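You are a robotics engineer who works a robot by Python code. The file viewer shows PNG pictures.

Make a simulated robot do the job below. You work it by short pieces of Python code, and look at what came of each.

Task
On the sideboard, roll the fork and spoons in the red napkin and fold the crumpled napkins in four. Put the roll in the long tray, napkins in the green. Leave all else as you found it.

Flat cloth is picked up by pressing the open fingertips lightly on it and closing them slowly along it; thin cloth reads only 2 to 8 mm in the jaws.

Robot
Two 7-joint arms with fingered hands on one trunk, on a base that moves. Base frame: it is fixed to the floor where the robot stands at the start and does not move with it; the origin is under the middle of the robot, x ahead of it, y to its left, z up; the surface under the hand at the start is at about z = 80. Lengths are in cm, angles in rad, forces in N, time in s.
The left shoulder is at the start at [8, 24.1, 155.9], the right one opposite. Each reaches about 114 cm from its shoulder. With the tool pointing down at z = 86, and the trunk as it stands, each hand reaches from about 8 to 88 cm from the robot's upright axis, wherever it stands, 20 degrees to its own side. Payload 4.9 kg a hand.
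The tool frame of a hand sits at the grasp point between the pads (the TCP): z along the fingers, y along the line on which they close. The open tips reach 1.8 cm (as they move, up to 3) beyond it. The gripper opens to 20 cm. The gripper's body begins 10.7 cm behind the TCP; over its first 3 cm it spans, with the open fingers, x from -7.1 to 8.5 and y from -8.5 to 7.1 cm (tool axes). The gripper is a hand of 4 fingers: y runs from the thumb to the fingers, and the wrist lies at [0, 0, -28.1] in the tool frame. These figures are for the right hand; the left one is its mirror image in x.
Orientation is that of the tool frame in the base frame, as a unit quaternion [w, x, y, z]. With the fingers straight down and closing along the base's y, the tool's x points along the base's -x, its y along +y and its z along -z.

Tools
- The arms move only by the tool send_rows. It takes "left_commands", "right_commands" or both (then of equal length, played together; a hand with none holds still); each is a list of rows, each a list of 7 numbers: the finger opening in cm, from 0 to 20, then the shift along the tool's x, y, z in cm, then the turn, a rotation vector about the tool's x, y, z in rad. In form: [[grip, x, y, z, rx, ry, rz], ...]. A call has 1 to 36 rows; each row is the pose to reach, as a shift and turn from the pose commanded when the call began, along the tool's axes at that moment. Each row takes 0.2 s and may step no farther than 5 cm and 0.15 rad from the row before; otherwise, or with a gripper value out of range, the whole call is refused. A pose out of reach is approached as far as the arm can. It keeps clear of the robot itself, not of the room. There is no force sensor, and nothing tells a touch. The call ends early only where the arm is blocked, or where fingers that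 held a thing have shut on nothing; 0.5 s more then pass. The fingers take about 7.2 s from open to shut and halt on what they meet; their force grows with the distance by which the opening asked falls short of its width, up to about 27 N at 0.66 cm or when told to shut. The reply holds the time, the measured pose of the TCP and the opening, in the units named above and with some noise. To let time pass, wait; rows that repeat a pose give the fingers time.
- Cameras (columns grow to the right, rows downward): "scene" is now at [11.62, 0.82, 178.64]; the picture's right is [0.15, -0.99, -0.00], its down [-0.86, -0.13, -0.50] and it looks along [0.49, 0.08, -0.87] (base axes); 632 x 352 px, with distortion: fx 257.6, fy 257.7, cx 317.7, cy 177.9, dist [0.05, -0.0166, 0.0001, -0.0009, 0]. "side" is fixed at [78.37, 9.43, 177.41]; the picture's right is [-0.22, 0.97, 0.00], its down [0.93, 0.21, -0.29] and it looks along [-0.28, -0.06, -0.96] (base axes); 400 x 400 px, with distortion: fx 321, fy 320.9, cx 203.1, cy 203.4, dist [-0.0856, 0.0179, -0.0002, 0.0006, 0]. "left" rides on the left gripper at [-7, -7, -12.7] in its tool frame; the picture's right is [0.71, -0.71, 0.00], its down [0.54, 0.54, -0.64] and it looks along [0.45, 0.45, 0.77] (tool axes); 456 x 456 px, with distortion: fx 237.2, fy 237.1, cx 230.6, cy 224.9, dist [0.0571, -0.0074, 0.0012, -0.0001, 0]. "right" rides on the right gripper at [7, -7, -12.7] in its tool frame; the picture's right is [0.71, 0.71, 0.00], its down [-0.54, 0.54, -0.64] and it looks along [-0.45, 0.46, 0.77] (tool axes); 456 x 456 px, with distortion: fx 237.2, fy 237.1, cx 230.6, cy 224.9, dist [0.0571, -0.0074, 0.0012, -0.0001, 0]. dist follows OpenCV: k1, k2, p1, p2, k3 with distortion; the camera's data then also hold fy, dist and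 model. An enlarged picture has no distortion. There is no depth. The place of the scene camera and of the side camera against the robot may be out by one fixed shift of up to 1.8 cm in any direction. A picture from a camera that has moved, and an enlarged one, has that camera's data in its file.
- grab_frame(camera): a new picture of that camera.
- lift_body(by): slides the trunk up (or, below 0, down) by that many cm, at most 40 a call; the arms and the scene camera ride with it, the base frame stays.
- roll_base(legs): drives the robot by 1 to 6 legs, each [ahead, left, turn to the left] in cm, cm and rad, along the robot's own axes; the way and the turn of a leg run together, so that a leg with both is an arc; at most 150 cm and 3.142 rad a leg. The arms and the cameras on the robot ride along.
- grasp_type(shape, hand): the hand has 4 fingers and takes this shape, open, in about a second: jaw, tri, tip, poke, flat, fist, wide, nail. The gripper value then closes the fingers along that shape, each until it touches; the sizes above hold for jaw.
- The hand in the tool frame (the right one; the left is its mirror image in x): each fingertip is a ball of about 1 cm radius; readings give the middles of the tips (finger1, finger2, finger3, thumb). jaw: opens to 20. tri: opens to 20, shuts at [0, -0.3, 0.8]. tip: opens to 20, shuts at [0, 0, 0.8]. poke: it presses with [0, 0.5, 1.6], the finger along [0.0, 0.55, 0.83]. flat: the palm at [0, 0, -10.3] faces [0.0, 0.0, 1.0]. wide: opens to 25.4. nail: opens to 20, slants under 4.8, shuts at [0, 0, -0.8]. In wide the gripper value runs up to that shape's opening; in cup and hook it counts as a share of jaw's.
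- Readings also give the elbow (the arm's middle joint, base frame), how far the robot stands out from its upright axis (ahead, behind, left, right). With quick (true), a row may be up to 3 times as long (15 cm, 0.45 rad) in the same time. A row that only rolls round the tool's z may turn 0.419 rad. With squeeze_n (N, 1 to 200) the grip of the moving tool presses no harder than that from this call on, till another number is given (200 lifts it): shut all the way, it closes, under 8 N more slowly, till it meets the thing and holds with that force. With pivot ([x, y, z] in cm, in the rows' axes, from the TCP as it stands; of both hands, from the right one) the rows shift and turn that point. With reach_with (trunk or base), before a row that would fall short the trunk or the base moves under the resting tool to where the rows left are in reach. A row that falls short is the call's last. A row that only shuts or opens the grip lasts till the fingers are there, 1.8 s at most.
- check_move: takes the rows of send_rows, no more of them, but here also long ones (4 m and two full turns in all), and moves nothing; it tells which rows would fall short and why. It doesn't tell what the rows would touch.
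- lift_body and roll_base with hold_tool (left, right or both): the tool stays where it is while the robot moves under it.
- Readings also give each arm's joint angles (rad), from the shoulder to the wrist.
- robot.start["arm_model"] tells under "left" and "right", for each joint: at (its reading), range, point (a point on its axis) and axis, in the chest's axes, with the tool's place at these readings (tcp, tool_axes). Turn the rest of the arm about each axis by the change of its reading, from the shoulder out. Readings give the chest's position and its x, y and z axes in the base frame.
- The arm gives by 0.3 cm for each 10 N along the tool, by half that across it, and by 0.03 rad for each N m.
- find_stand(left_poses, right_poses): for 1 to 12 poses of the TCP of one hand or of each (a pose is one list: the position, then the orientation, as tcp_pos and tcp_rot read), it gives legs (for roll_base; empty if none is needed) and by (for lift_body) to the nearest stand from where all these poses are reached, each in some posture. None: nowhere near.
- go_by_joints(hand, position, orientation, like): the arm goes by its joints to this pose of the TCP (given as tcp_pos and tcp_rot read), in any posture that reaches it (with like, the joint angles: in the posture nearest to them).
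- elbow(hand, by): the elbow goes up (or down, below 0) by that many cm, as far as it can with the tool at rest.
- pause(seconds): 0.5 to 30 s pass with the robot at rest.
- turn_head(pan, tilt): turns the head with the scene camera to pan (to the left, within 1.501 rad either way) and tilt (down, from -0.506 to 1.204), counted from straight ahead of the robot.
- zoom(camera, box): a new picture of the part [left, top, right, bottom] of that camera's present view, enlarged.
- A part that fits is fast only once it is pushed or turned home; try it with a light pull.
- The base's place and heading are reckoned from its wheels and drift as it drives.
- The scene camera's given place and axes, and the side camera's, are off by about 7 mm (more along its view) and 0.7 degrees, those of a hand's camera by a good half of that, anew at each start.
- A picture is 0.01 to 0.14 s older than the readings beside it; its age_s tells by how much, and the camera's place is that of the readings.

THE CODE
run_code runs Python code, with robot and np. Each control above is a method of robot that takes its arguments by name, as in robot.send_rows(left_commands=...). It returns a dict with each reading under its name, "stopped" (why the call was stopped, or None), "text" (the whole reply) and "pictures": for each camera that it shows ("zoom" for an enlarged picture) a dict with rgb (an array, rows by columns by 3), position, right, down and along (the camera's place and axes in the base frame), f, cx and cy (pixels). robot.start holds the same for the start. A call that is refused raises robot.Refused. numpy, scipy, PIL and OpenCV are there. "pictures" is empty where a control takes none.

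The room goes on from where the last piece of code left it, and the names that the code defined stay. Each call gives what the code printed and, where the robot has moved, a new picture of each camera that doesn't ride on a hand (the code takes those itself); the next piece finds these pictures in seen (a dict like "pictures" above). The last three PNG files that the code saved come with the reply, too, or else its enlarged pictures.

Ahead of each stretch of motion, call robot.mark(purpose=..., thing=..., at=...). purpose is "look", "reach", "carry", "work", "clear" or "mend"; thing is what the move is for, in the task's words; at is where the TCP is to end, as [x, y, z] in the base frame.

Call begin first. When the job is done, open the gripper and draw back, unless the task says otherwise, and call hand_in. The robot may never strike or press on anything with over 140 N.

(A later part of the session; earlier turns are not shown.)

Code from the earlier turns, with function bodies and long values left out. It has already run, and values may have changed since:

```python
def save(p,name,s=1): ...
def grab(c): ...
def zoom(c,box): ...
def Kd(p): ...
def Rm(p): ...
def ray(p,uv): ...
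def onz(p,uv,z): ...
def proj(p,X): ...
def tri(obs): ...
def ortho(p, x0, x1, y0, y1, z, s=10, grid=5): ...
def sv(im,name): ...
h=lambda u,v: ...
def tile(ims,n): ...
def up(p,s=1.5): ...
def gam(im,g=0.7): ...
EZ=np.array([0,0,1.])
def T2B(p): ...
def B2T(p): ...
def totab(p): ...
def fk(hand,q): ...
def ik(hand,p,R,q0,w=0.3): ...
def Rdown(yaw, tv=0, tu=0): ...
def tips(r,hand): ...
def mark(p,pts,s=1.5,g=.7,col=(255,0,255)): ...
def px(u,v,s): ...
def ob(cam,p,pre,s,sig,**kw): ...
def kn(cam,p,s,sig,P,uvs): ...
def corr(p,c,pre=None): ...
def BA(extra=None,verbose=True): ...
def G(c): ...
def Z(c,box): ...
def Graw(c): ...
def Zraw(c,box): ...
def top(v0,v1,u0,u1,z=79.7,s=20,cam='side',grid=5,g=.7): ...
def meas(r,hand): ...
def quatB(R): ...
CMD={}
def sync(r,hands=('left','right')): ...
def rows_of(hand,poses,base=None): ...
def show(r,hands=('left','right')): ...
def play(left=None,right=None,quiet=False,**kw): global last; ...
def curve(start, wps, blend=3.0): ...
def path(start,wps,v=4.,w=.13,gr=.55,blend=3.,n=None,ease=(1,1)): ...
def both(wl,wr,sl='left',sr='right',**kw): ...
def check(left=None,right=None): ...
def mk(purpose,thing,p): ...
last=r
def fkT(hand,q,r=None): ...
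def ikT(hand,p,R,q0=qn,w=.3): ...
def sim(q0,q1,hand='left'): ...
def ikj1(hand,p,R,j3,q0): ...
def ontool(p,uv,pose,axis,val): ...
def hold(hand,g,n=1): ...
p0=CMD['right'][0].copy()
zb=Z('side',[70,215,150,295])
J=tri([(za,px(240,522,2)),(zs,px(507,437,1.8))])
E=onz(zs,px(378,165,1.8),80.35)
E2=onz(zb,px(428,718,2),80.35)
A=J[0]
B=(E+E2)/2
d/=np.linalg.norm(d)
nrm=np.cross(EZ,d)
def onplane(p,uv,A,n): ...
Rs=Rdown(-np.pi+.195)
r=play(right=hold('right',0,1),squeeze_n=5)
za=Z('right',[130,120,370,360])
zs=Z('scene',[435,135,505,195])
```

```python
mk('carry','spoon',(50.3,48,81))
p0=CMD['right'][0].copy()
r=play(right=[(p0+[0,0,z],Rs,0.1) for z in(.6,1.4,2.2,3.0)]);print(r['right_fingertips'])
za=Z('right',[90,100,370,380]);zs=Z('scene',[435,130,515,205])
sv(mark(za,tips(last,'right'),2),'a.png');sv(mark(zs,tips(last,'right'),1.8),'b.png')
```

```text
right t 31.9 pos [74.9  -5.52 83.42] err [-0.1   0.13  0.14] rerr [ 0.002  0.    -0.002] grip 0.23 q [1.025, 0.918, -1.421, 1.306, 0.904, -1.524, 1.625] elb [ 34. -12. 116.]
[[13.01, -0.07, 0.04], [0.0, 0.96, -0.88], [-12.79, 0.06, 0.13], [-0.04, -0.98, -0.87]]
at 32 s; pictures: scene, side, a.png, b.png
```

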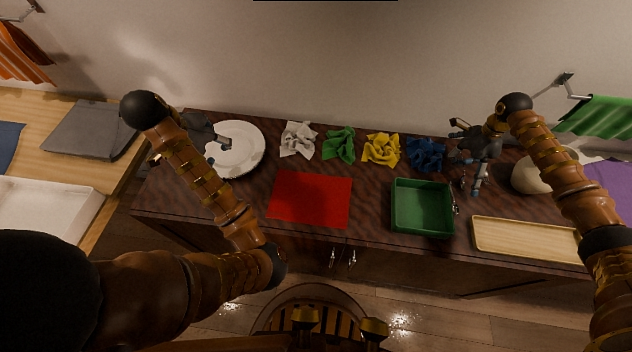

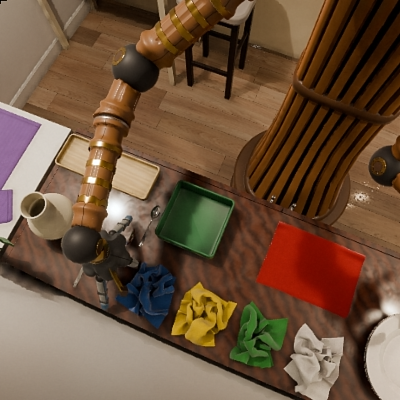

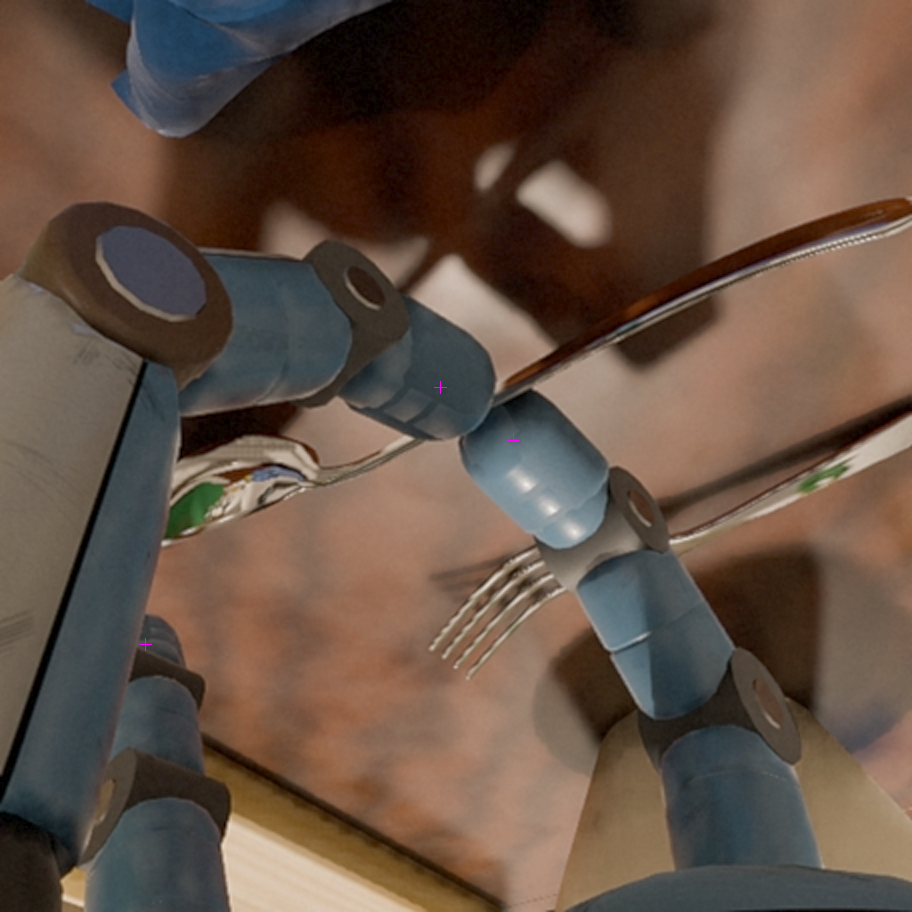

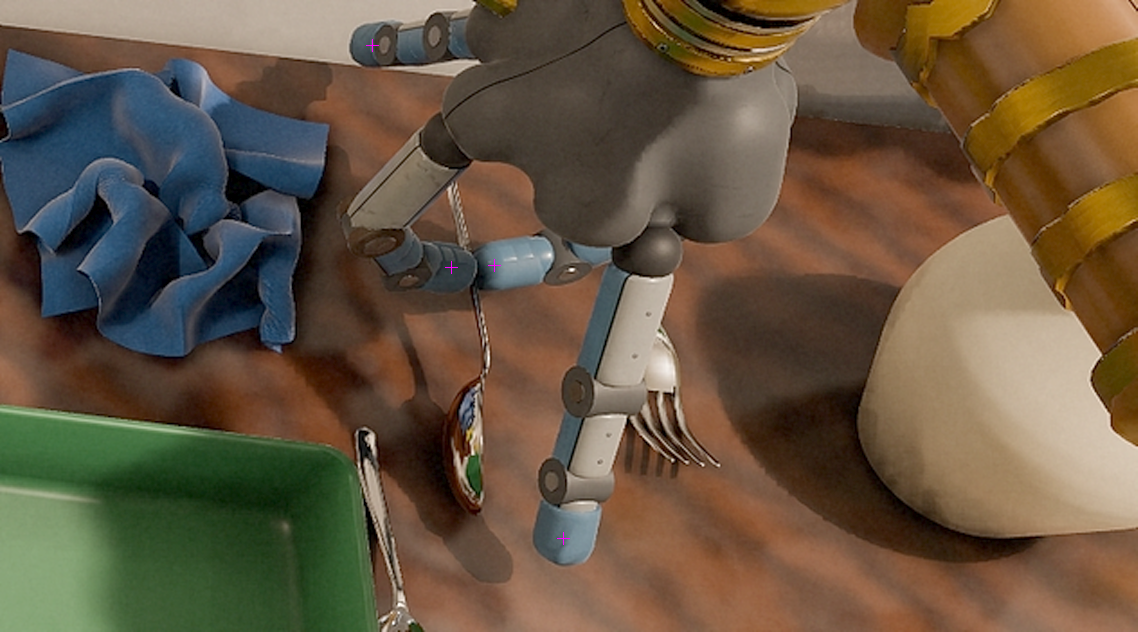

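```python
ps=meas(last,'right')
zz=Z('right',[200,180,300,280]);sv(mark(zz,tips(last,'right'),2,.55),'a.png')
for uv in [(502,385),(510,398),(415,440),(412,448),(320,470),(318,484),(650,290),(660,318),(900,200),(905,230)]: print(uv,ontool(za,px(*uv,2),ps,1,0).round(2))
for uv in [(478,300),(487,365),(475,512),(462,230)]: print('s',ontool(zs,px(*uv,1.8),ps,1,0).round(2))
```

```text
(502, 385) [ 0.63  0.   -0.56]
(510, 398) [ 0.8   0.   -1.09]
(415, 440) [-1.81  0.   -0.19]
(412, 448) [-1.89  0.   -0.37]
(320, 470) [-5.32  0.    1.46]
(318, 484) [-5.29  0.    0.97]
(650, 290) [ 3.96  0.   -1.02]
(660, 318) [ 3.96  0.   -1.85]
(900, 200) [ 7.44  0.   -2.88]
(905, 230) [ 7.25  0.   -3.44]
s [-1.47  0.   -0.39]
s [-4.18  0.    0.61]
s [-9.16  0.    4.94]
s [ 1.75  0.   -1.08]
at 32 s; pictures: a.png
```

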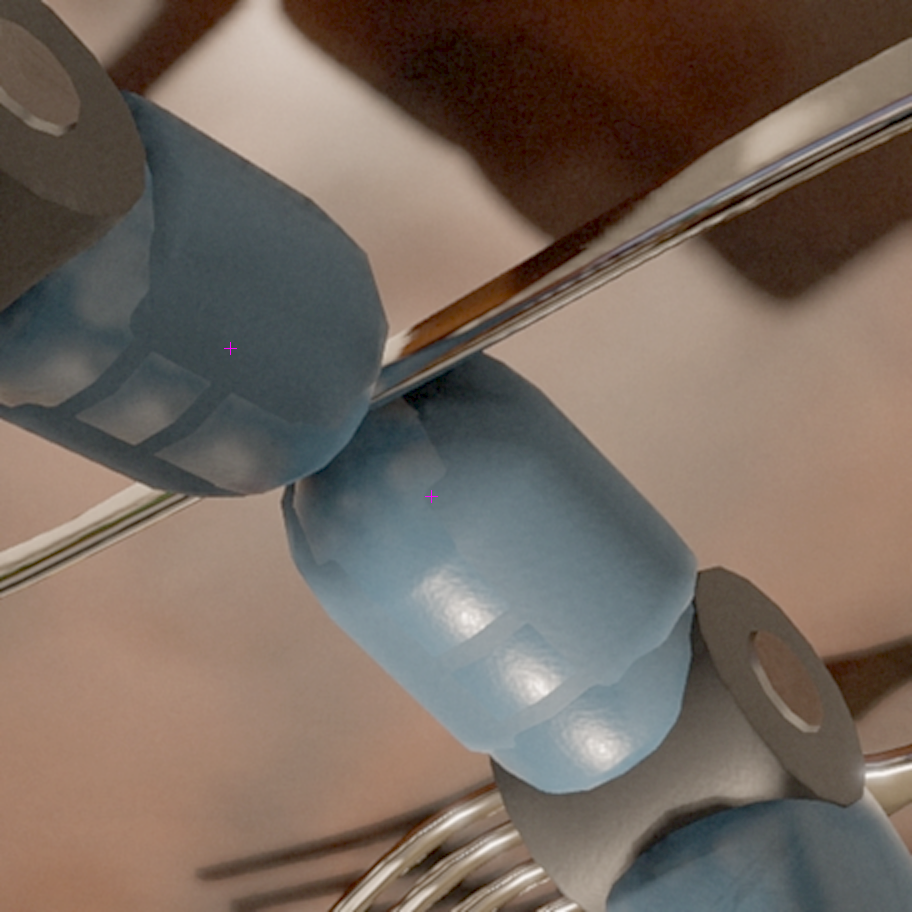

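```python
mk('mend','spoon',(75,-5.65,80.3))
r=play(right=[(p0+[0,0,z],Rs,0.1) for z in(2.2,1.4,.8,.35,.05)]);print(r['right_fingertips'])
za=Z('right',[90,100,370,380]);zs=Z('scene',[435,130,515,205]);zz=Z('right',[200,180,300,280])
sv(mark(za,tips(last,'right'),2),'a.png');sv(mark(zs,tips(last,'right'),1.8),'b.png');sv(mark(zz,tips(last,'right'),1.5,.55),'c.png')
```

```text
right t 33.2 pos [74.94 -5.51 80.84] err [-0.06  0.14  0.51] rerr [-0.001  0.004 -0.002] grip 0.08 q [1.004, 0.906, -1.435, 1.246, 0.899, -1.475, 1.607] elb [ 34. -12. 116.]
[[13.01, -0.07, 0.04], [0.04, 0.97, -0.9], [-12.92, -0.01, 0.06], [-0.04, -0.98, -0.87]]
at 33 s; pictures: scene, side, a.png, b.png, c.png
```

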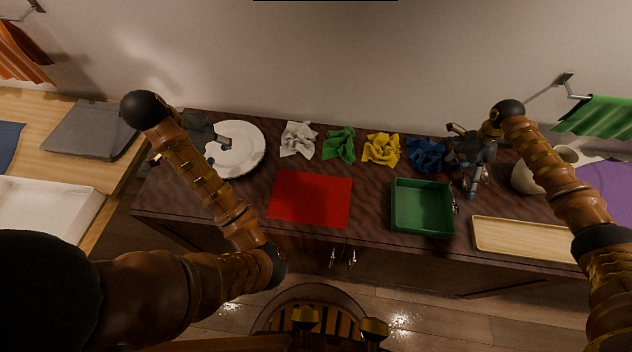

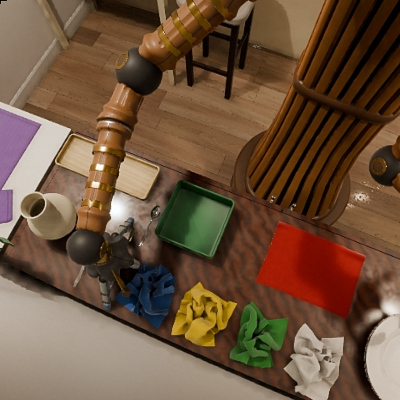

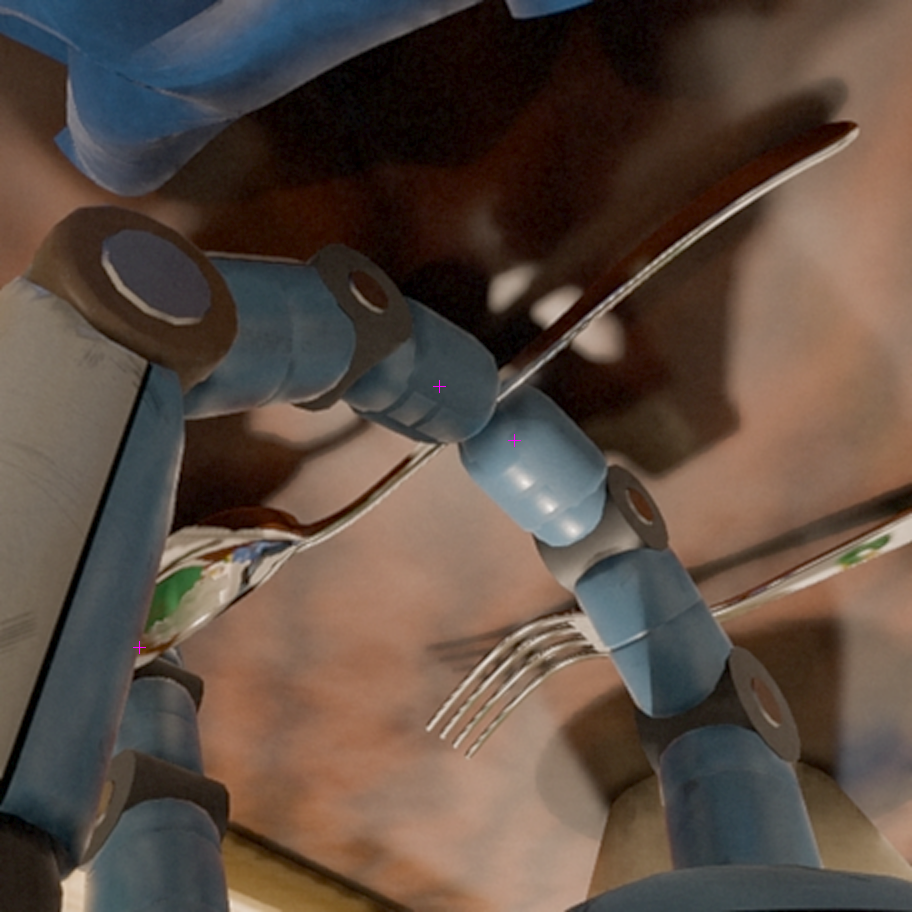

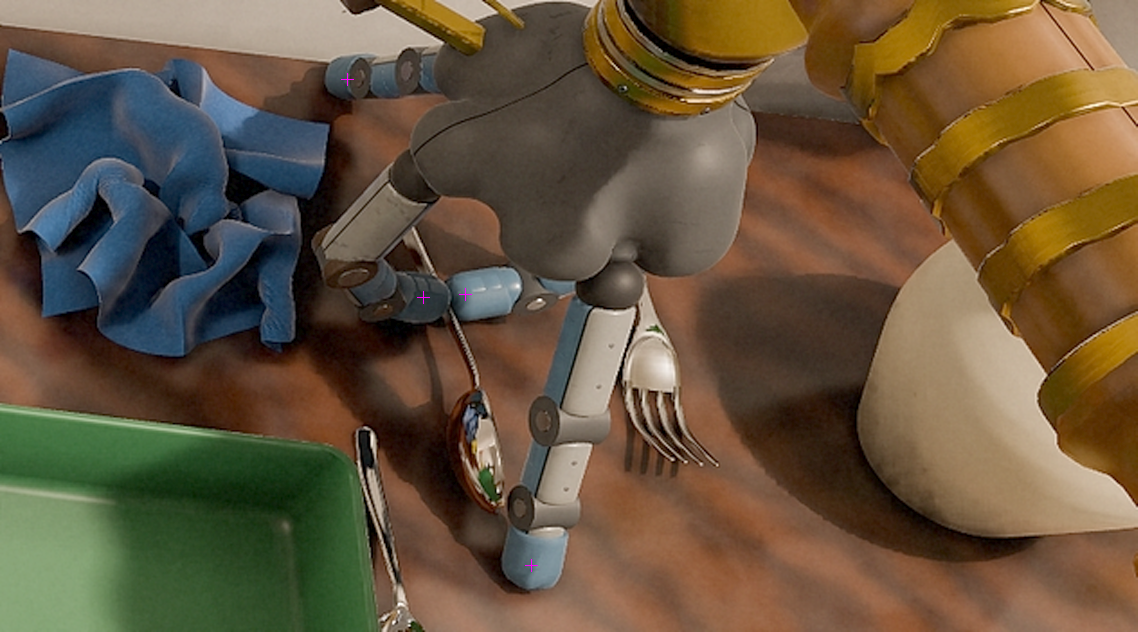

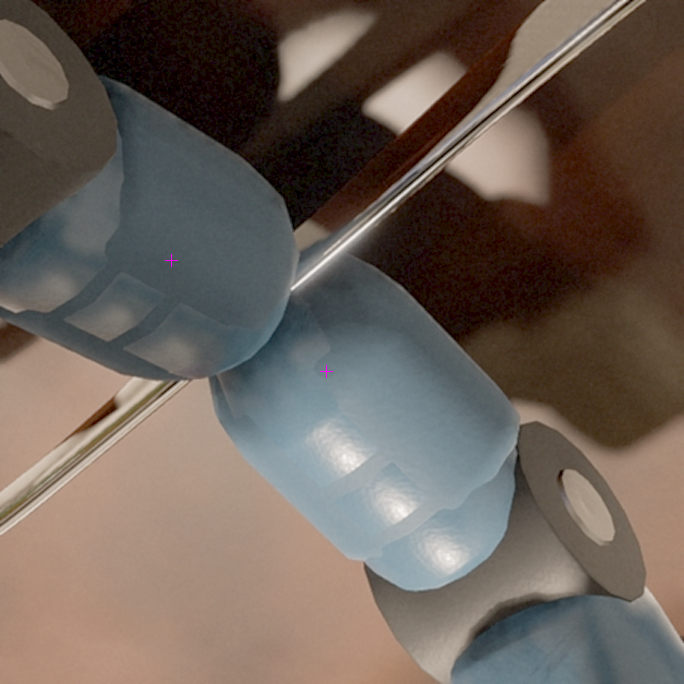

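```python
mk('carry','spoon',(50.3,48,81))
r=play(right=path('right',[((74.8,-5.7,83),Rs,.1),((72.6,-6.1,88.5),Rs,.1)],v=1.2));print(r['right_fingertips'])
za=Z('right',[90,100,370,380]);zs=Z('scene',[435,115,530,205]);zz=Z('right',[200,180,300,280])
sv(mark(za,tips(last,'right'),2),'a.png');sv(mark(zs,tips(last,'right'),1.8),'b.png');sv(mark(zz,tips(last,'right'),1.5,.55),'c.png')
```

```text
right t 35.3 pos [72.66 -5.94 88.21] err [ 0.06  0.16 -0.29] rerr [ 0.002  0.    -0.004] grip 0.0 q [1.105, 0.939, -1.424, 1.461, 0.925, -1.62, 1.67] elb [ 32. -14. 117.]
STOPPED stopped in row 9 (right hand): the held thing left the tool; the commanded pose is now the measured one
time_s: 35.3
left_tcp_pos: [70.47, 69.25, 98.88]
left_tcp_rot: [0.032, 0.982, -0.007, 0.187]
left_grip_width: 6.08
left_shape: jaw
left_fingertips: [[-3.94, 0.0, 0.83], [0.03, 3.81, 0.78], [3.99, -0.01, 0.77], [0.03, -3.97, 0.8]]
left_joint angles: [-0.888, 0.361, 1.491, 2.306, -0.138, -2.014, -2.15]
left_elbow: [33.8, 49.6, 101.1]
right_tcp_pos: [70.63, -18.08, 88.21]
right_tcp_rot: [-0.001, 1.0, 0.011, 0.0]
right_grip_width: 0.0
right_shape: nail
right_fingertips: [[13.06, -0.01, -0.15], [0.02, 0.8, -0.94], [-12.75, -0.03, 0.08], [0.01, -0.77, -0.94]]
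right_joint angles: [1.105, 0.939, -1.424, 1.461, 0.925, -1.62, 1.67]
right_elbow: [28.8, -19.6, 116.9]
right joints allow a turn about the tool's z of: [1.745, -4.712]
trunk travel left (down, up): [-44.6, 39.4]
robot x, y, heading: [10.49, 38.91, -0.167]
stands out: [83.0, 30.0, 49.0, 64.0]
chest position: [10.81, 38.84, 142.8]
chest axes: [[0.9858, -0.1676, -0.0035], [0.1676, 0.9859, 0.0013], [0.0032, -0.0019, 1.0]]
head pan, tilt: [0.148, 1.045]
stopped in row 9 (right hand): the held thing left the tool; the commanded pose is now the measured one
Traceback (most recent call last):
  File "code36", line 3, in <module>
    r=play(right=path('right',[((74.8,-5.7,83),Rs,.1),((72.6,-6.1,88.5),Rs,.1)],v=1.2));print(r['right_fingertips'])
  File "code13", line 31, in play
    show(r,seq.keys());print(r['text']);sync(r,seq.keys());raise RuntimeError('stopped: %s'%r['stopped'])
                                                           ^^^^^^^^^^^^^^^^^^^^^^^^^^^^^^^^^^^^^^^^^^^^^^
RuntimeError: stopped: stopped in row 9 (right hand): the held thing left the tool; the commanded pose is now the measured one
at 35 s; pictures: scene, side
```

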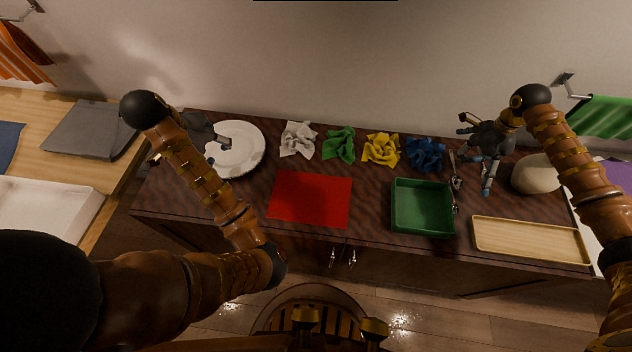

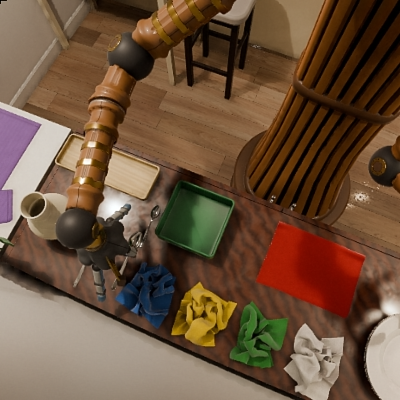

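```python
sv(top(50,92,-25,15,s=22),'a.png')
zs=Z('scene',[420,125,500,225]);sv(gam(up(zs,2)),'b.png')
rr=G('right');save(rr,'r.png',2)
```

```text
at 35 s; pictures: a.png, b.png, r.png
```

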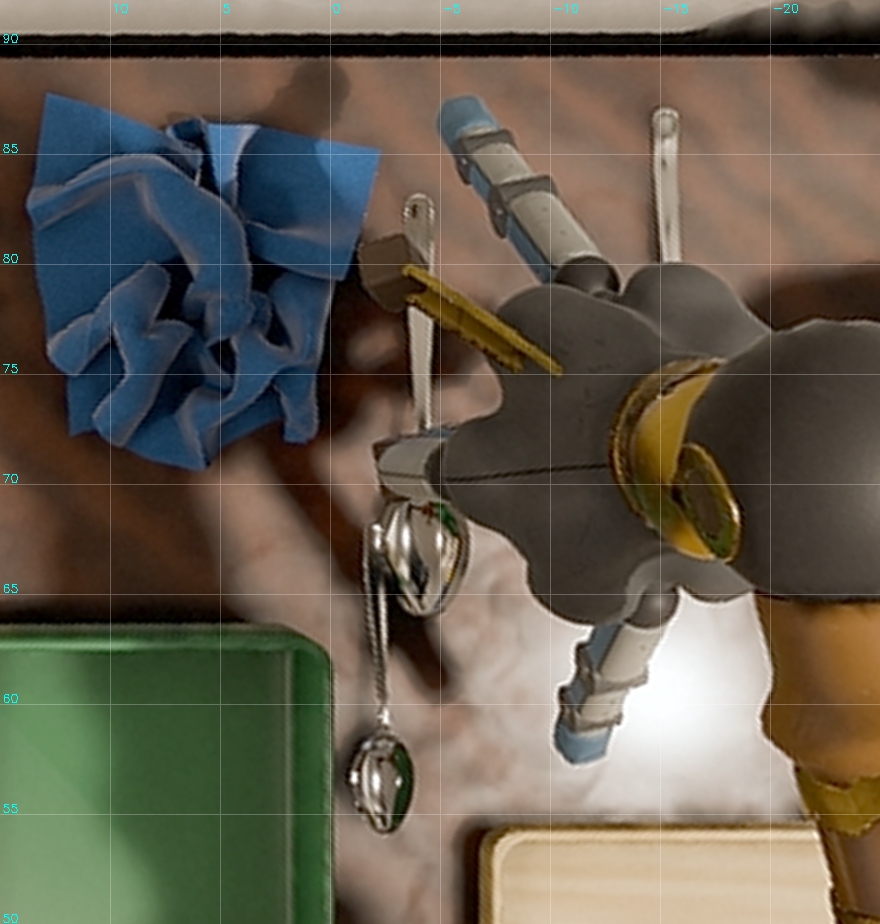

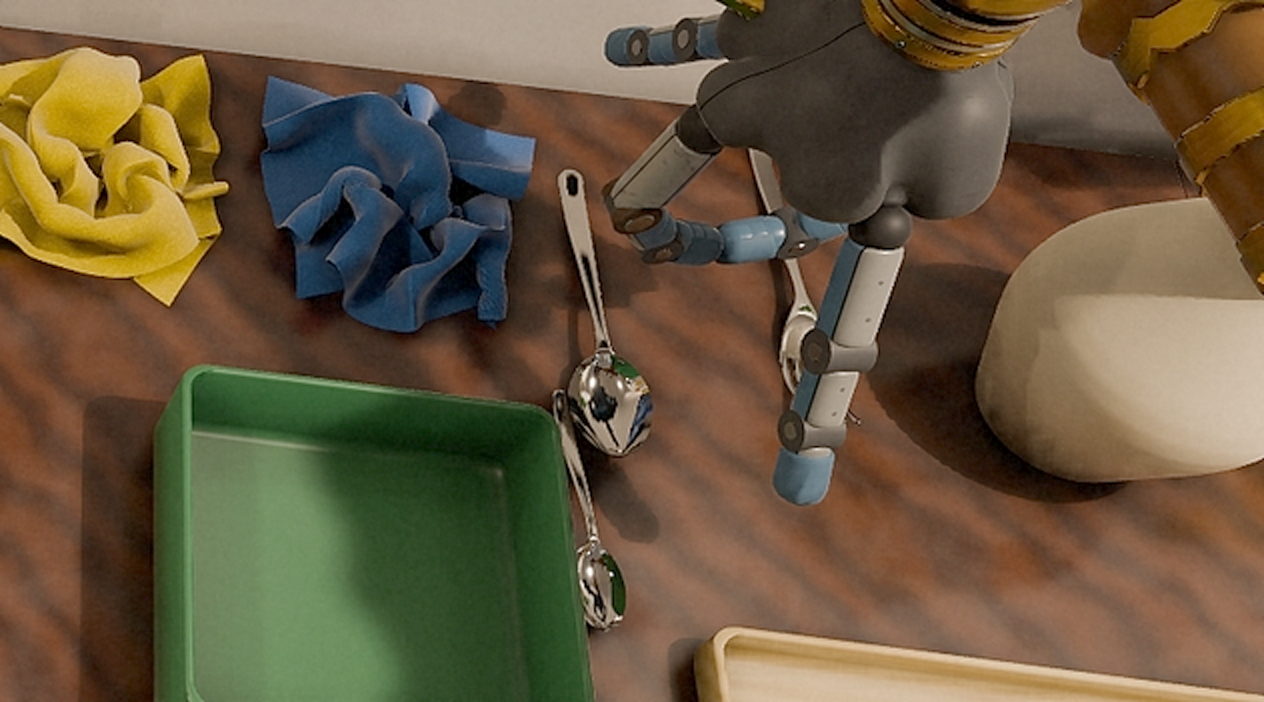

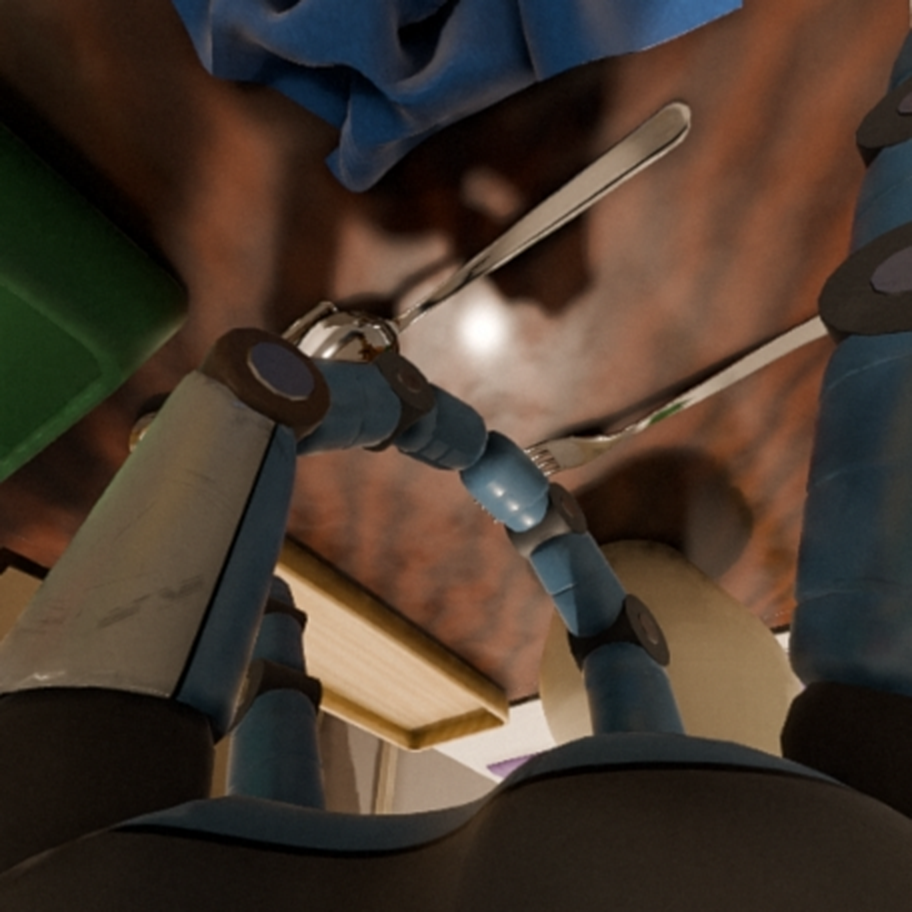

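```python
zb=Z('side',[100,210,170,290])
J=tri([(rr,px(395,329,2)),(zs,px(604,350,2))]);print('junction',J)
E=tri([(rr,px(687,108,2)),(zs,px(568,171,2))]);print('end',E)
A=J[0];B=E[0];d=(B-A)*[1,1,0];d/=np.linalg.norm(d);ang=np.arctan2(d[1],d[0]);print(ang)
mk('mend','spoon',(72.9,-4.0,82.4))
r=robot.grasp_type(shape='jaw',hand='right');last=r;CMD['right'][2]=20;sync(r,['right'])
gp=A*[1,1,0]+d*2.65
Rs=Rdown(-np.pi+np.pi/4+ang,tv=.08)
r=play(right=path('right',[(gp+[0,0,88.2],Rs,5),(gp+[0,0,85],Rs,3.6)],v=2,gr=.56));print(gp,r['right_fingertips'])
za=Z('right',[110,100,370,360]);zs2=Z('scene',[420,125,500,205])
sv(mark(za,tips(last,'right'),2),'a.png');sv(mark(zs2,tips(last,'right'),1.8),'b.png')
```

```text
junction (array([70.37, -3.61, 81.66]), [0.03, 0.03])
end (array([83.07, -3.58, 80.35]), [0.07, 0.07])
0.002362200330714571
right t 43.2 pos [73.01 -3.56 85.04] err [-0.01  0.04  0.04] rerr [-0.002 -0.002  0.001] grip 3.82 q [1.019, 0.995, -1.515, 1.351, 1.018, -1.567, 1.119] elb [ 35. -14. 119.]
[73.01999261 -3.60374017  0.        ] [[2.55, -0.01, 0.74], [-0.03, 2.52, 0.75], [-2.69, 0.01, 0.71], [0.04, -2.71, 0.61]]
at 43 s; pictures: scene, side, a.png, b.png
```

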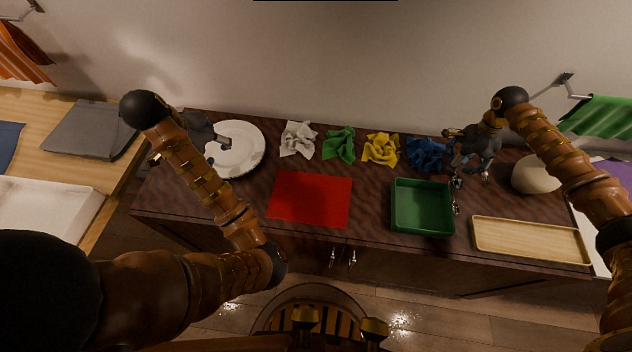

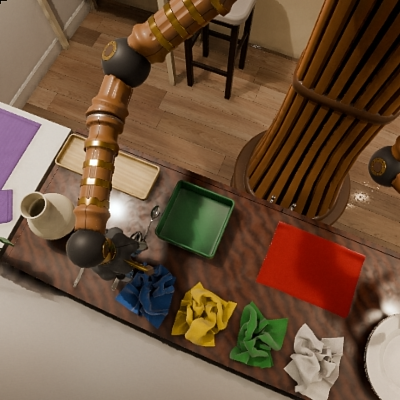

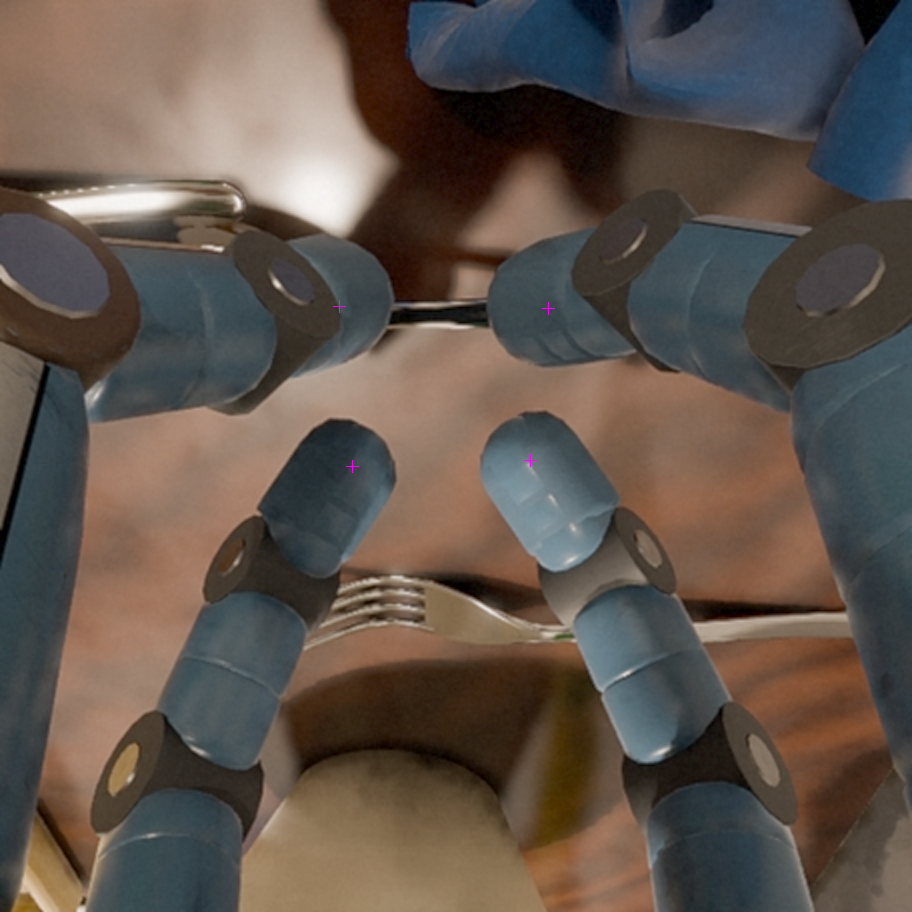

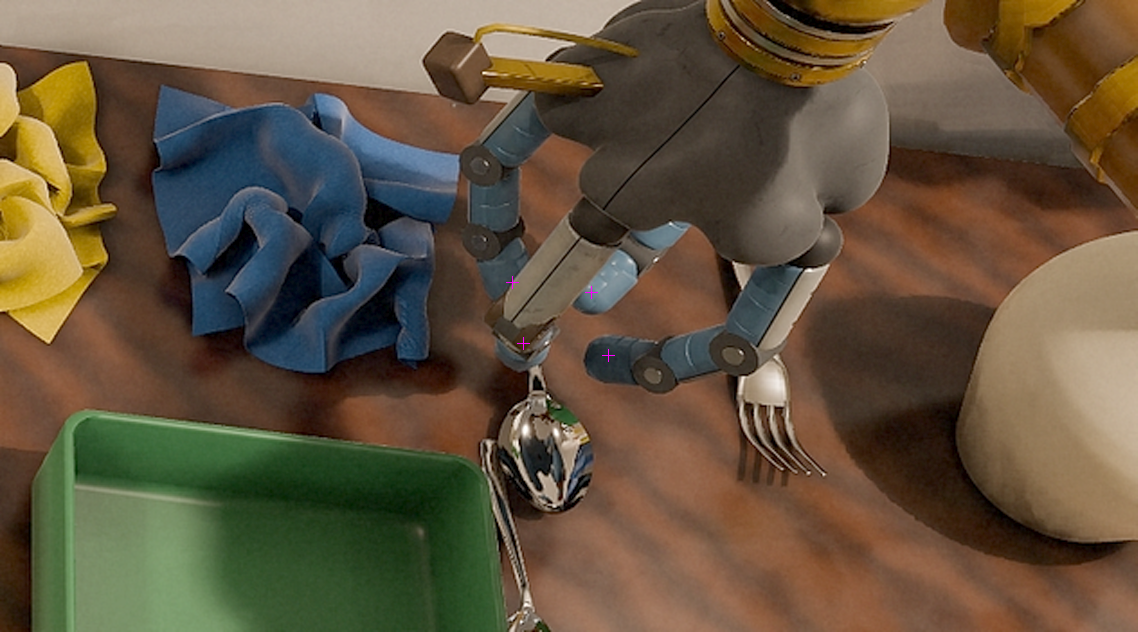

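```python
r=play(right=path('right',[(gp+[0,0,82.3],Rs,3.6)],v=1.2),quiet=True)
za0=Z('right',[150,160,330,340])
r=play(right=hold('right',0,1),squeeze_n=6);print(r['right_fingertips'])
za=Z('right',[150,160,330,340]);zs2=Z('scene',[430,135,500,195])
sv(tile([mark(za0,tips(last,'right'),1.5),mark(za,tips(last,'right'),1.5)],2),'a.png');sv(mark(zs2,tips(last,'right'),1.8),'b.png')
```

```text
right t 46.4 pos [73.02 -3.55 82.39] err [-0.    0.05  0.09] rerr [-0.001 -0.004  0.001] grip 1.29 q [1.007, 0.967, -1.52, 1.302, 0.995, -1.531, 1.096] elb [ 35. -13. 118.]
[[1.25, -0.17, 0.69], [-0.08, 1.32, 0.69], [-1.28, 0.11, 0.69], [0.03, -1.45, 0.76]]
at 46 s; pictures: scene, side, a.png, b.png
```

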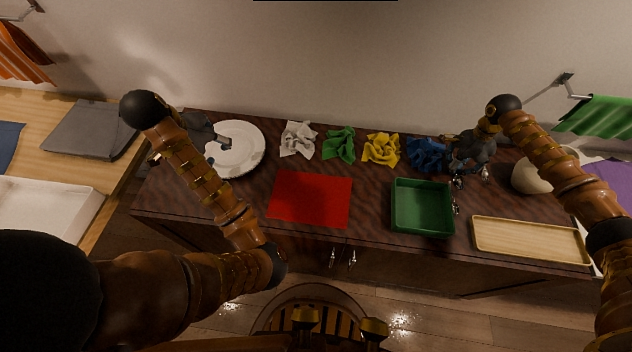

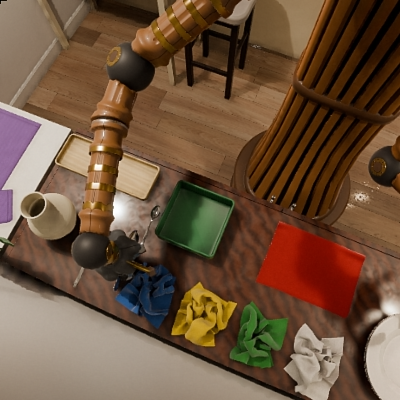

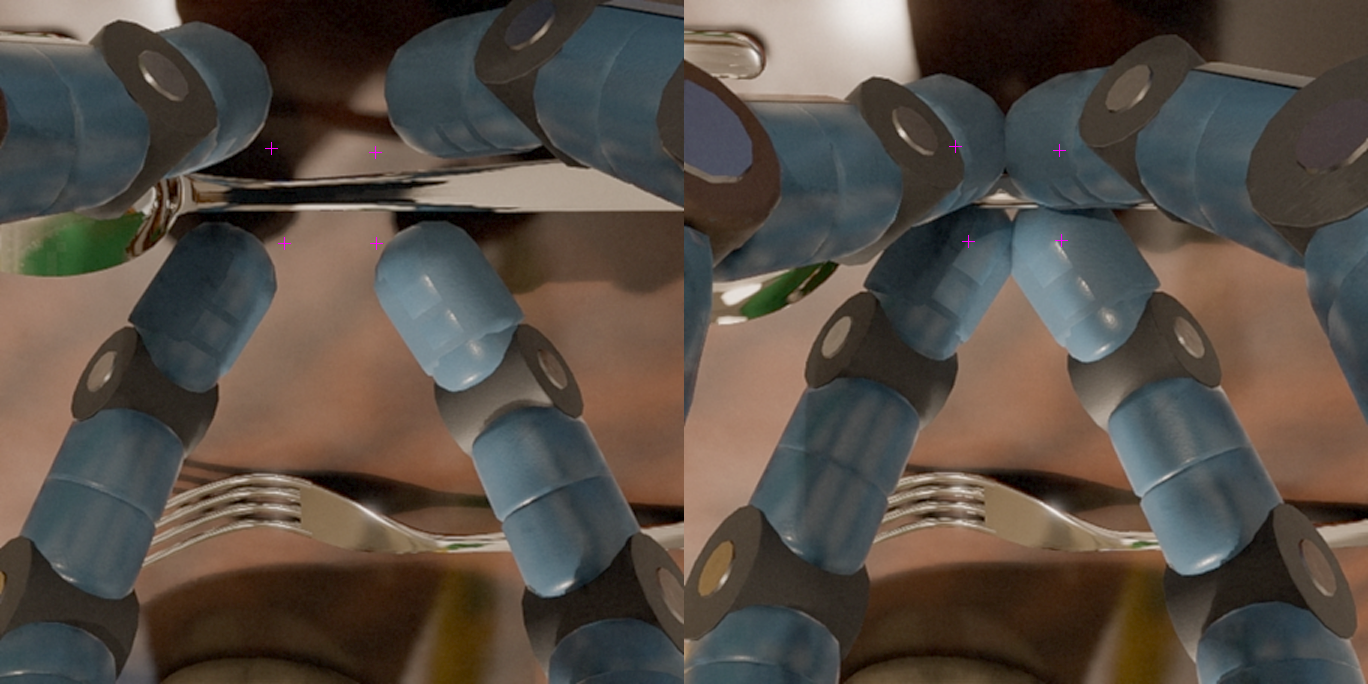

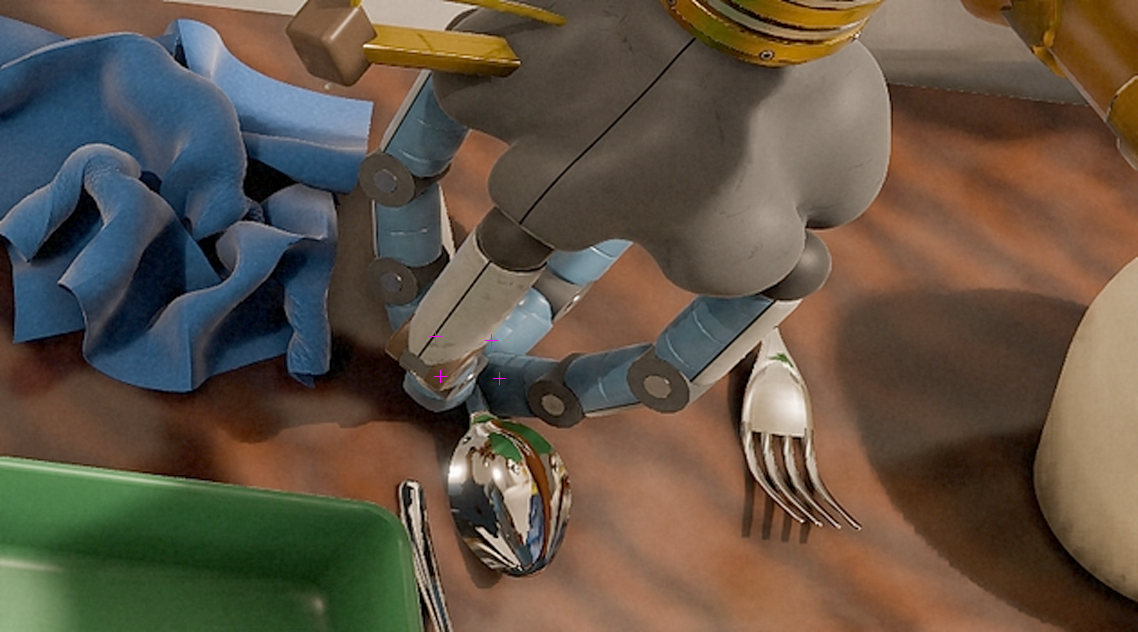

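```python
p0=CMD['right'][0].copy()
r=play(right=[(p0+[0,0,z],Rs,0) for z in(.5,1.2,2.0)]);print(r['right_fingertips'])
za=Z('right',[120,130,360,370]);zs2=Z('scene',[430,135,500,195])
sv(mark(za,tips(last,'right'),2),'a.png');sv(mark(zs2,tips(last,'right'),1.8),'b.png')
```

```text
right t 47.5 pos [73.04 -3.58 84.3 ] err [0.02 0.03 0.  ] rerr [-0.004 -0.003  0.001] grip 1.33 q [1.016, 0.991, -1.52, 1.339, 1.016, -1.555, 1.114] elb [ 35. -14. 118.]
[[1.24, -0.11, 0.58], [0.02, 1.33, 0.55], [-1.19, 0.01, 0.7], [0.03, -1.45, 0.76]]
at 47 s; pictures: scene, side, a.png, b.png
```

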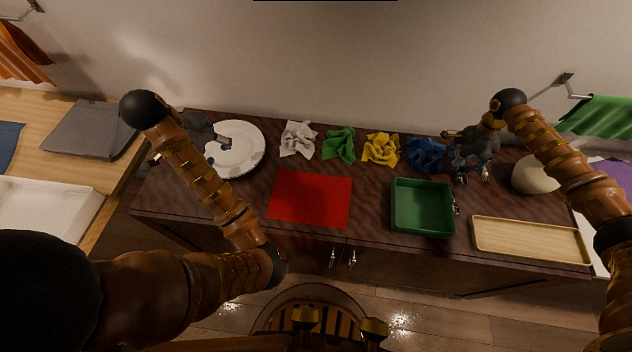

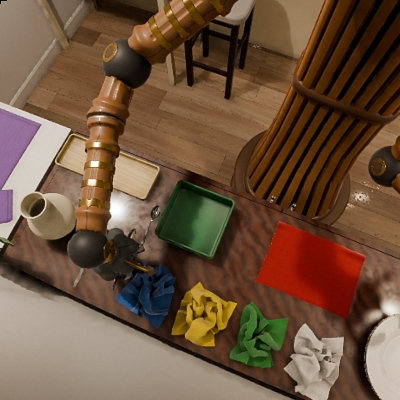

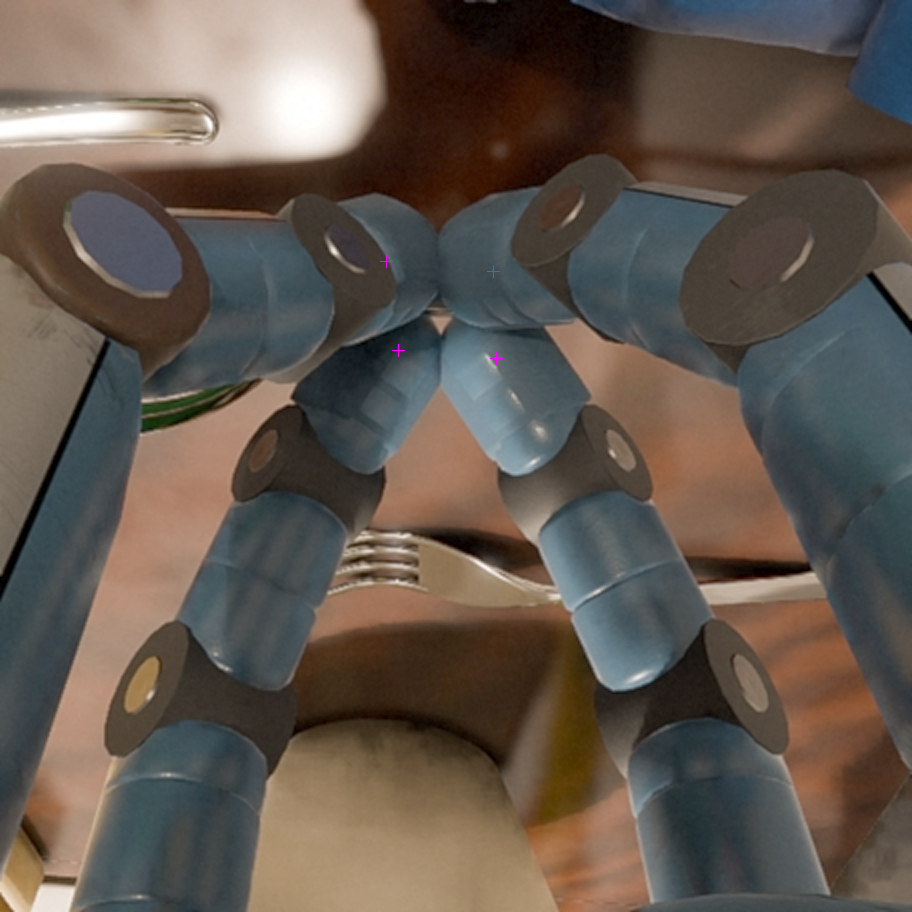

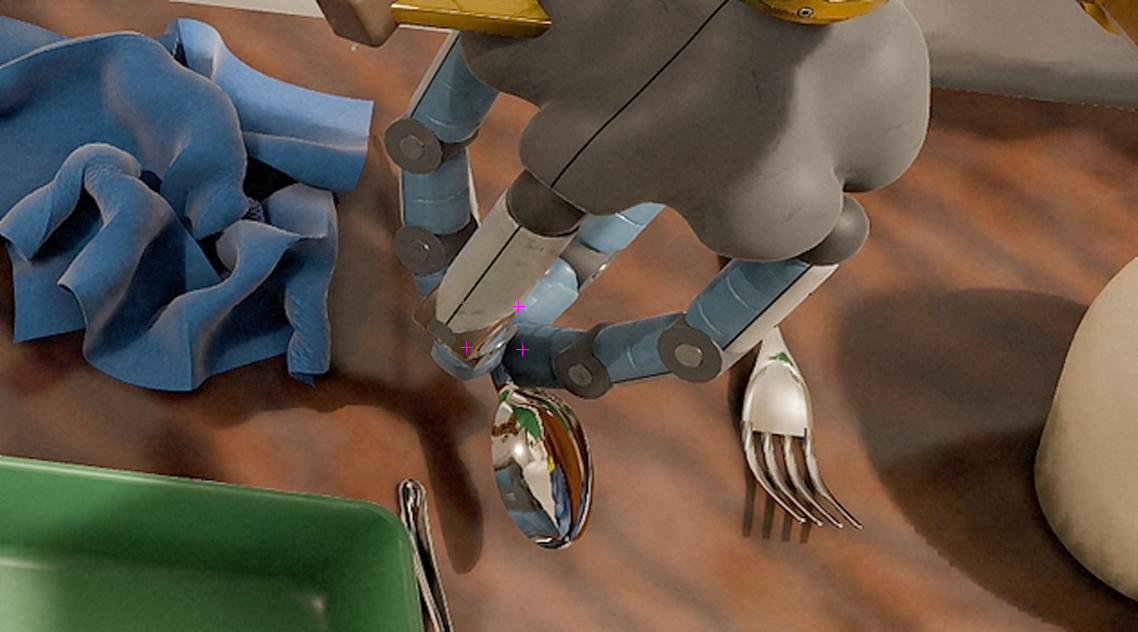

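```python
mk('carry','spoon',(51.4,47.7,82.8))
Rp=Rdown(-np.pi/4,tu=.08)
pa=path('right',[((73,-3.6,90.5),Rs,0),((56,36,91),Rdown(-np.pi/4-.15,tu=.08),0),((51.4,47.7,89),Rp,0),((51.4,47.7,84.5),Rp,0)],v=[2,3.5,3,2],blend=4,ease=(1.5,1.5));check(right=pa)
r=play(right=pa);print(r['right_fingertips'])
za=Z('right',[100,100,380,380]);zs2=Z('scene',[255,140,375,240])
sv(mark(za,tips(last,'right'),2),'a.png');sv(mark(zs2,tips(last,'right'),1.8),'b.png');sv(top(38,70,28,68,s=22),'c.png')
```

```text
every row is in reach
right fingertips at the last pose, as now bent (base frame): [[57.8, 39.3, 83.7], [59.7, 39.0, 83.7], [59.3, 37.3, 83.7], [57.5, 37.5, 83.7]]
right t 53.5 pos [51.4  47.62 84.33] err [ 0.   -0.08 -0.17] rerr [-0.002 -0.001 -0.002] grip 1.21 q [0.321, 0.951, -1.775, 1.799, 0.918, -1.623, 0.771] elb [ 47.   9. 116.]
[[1.33, -0.17, 0.67], [-0.05, 1.29, 0.67], [-1.19, 0.01, 0.7], [0.02, -1.33, 0.77]]
at 54 s; pictures: scene, side, a.png, b.png, c.png
```

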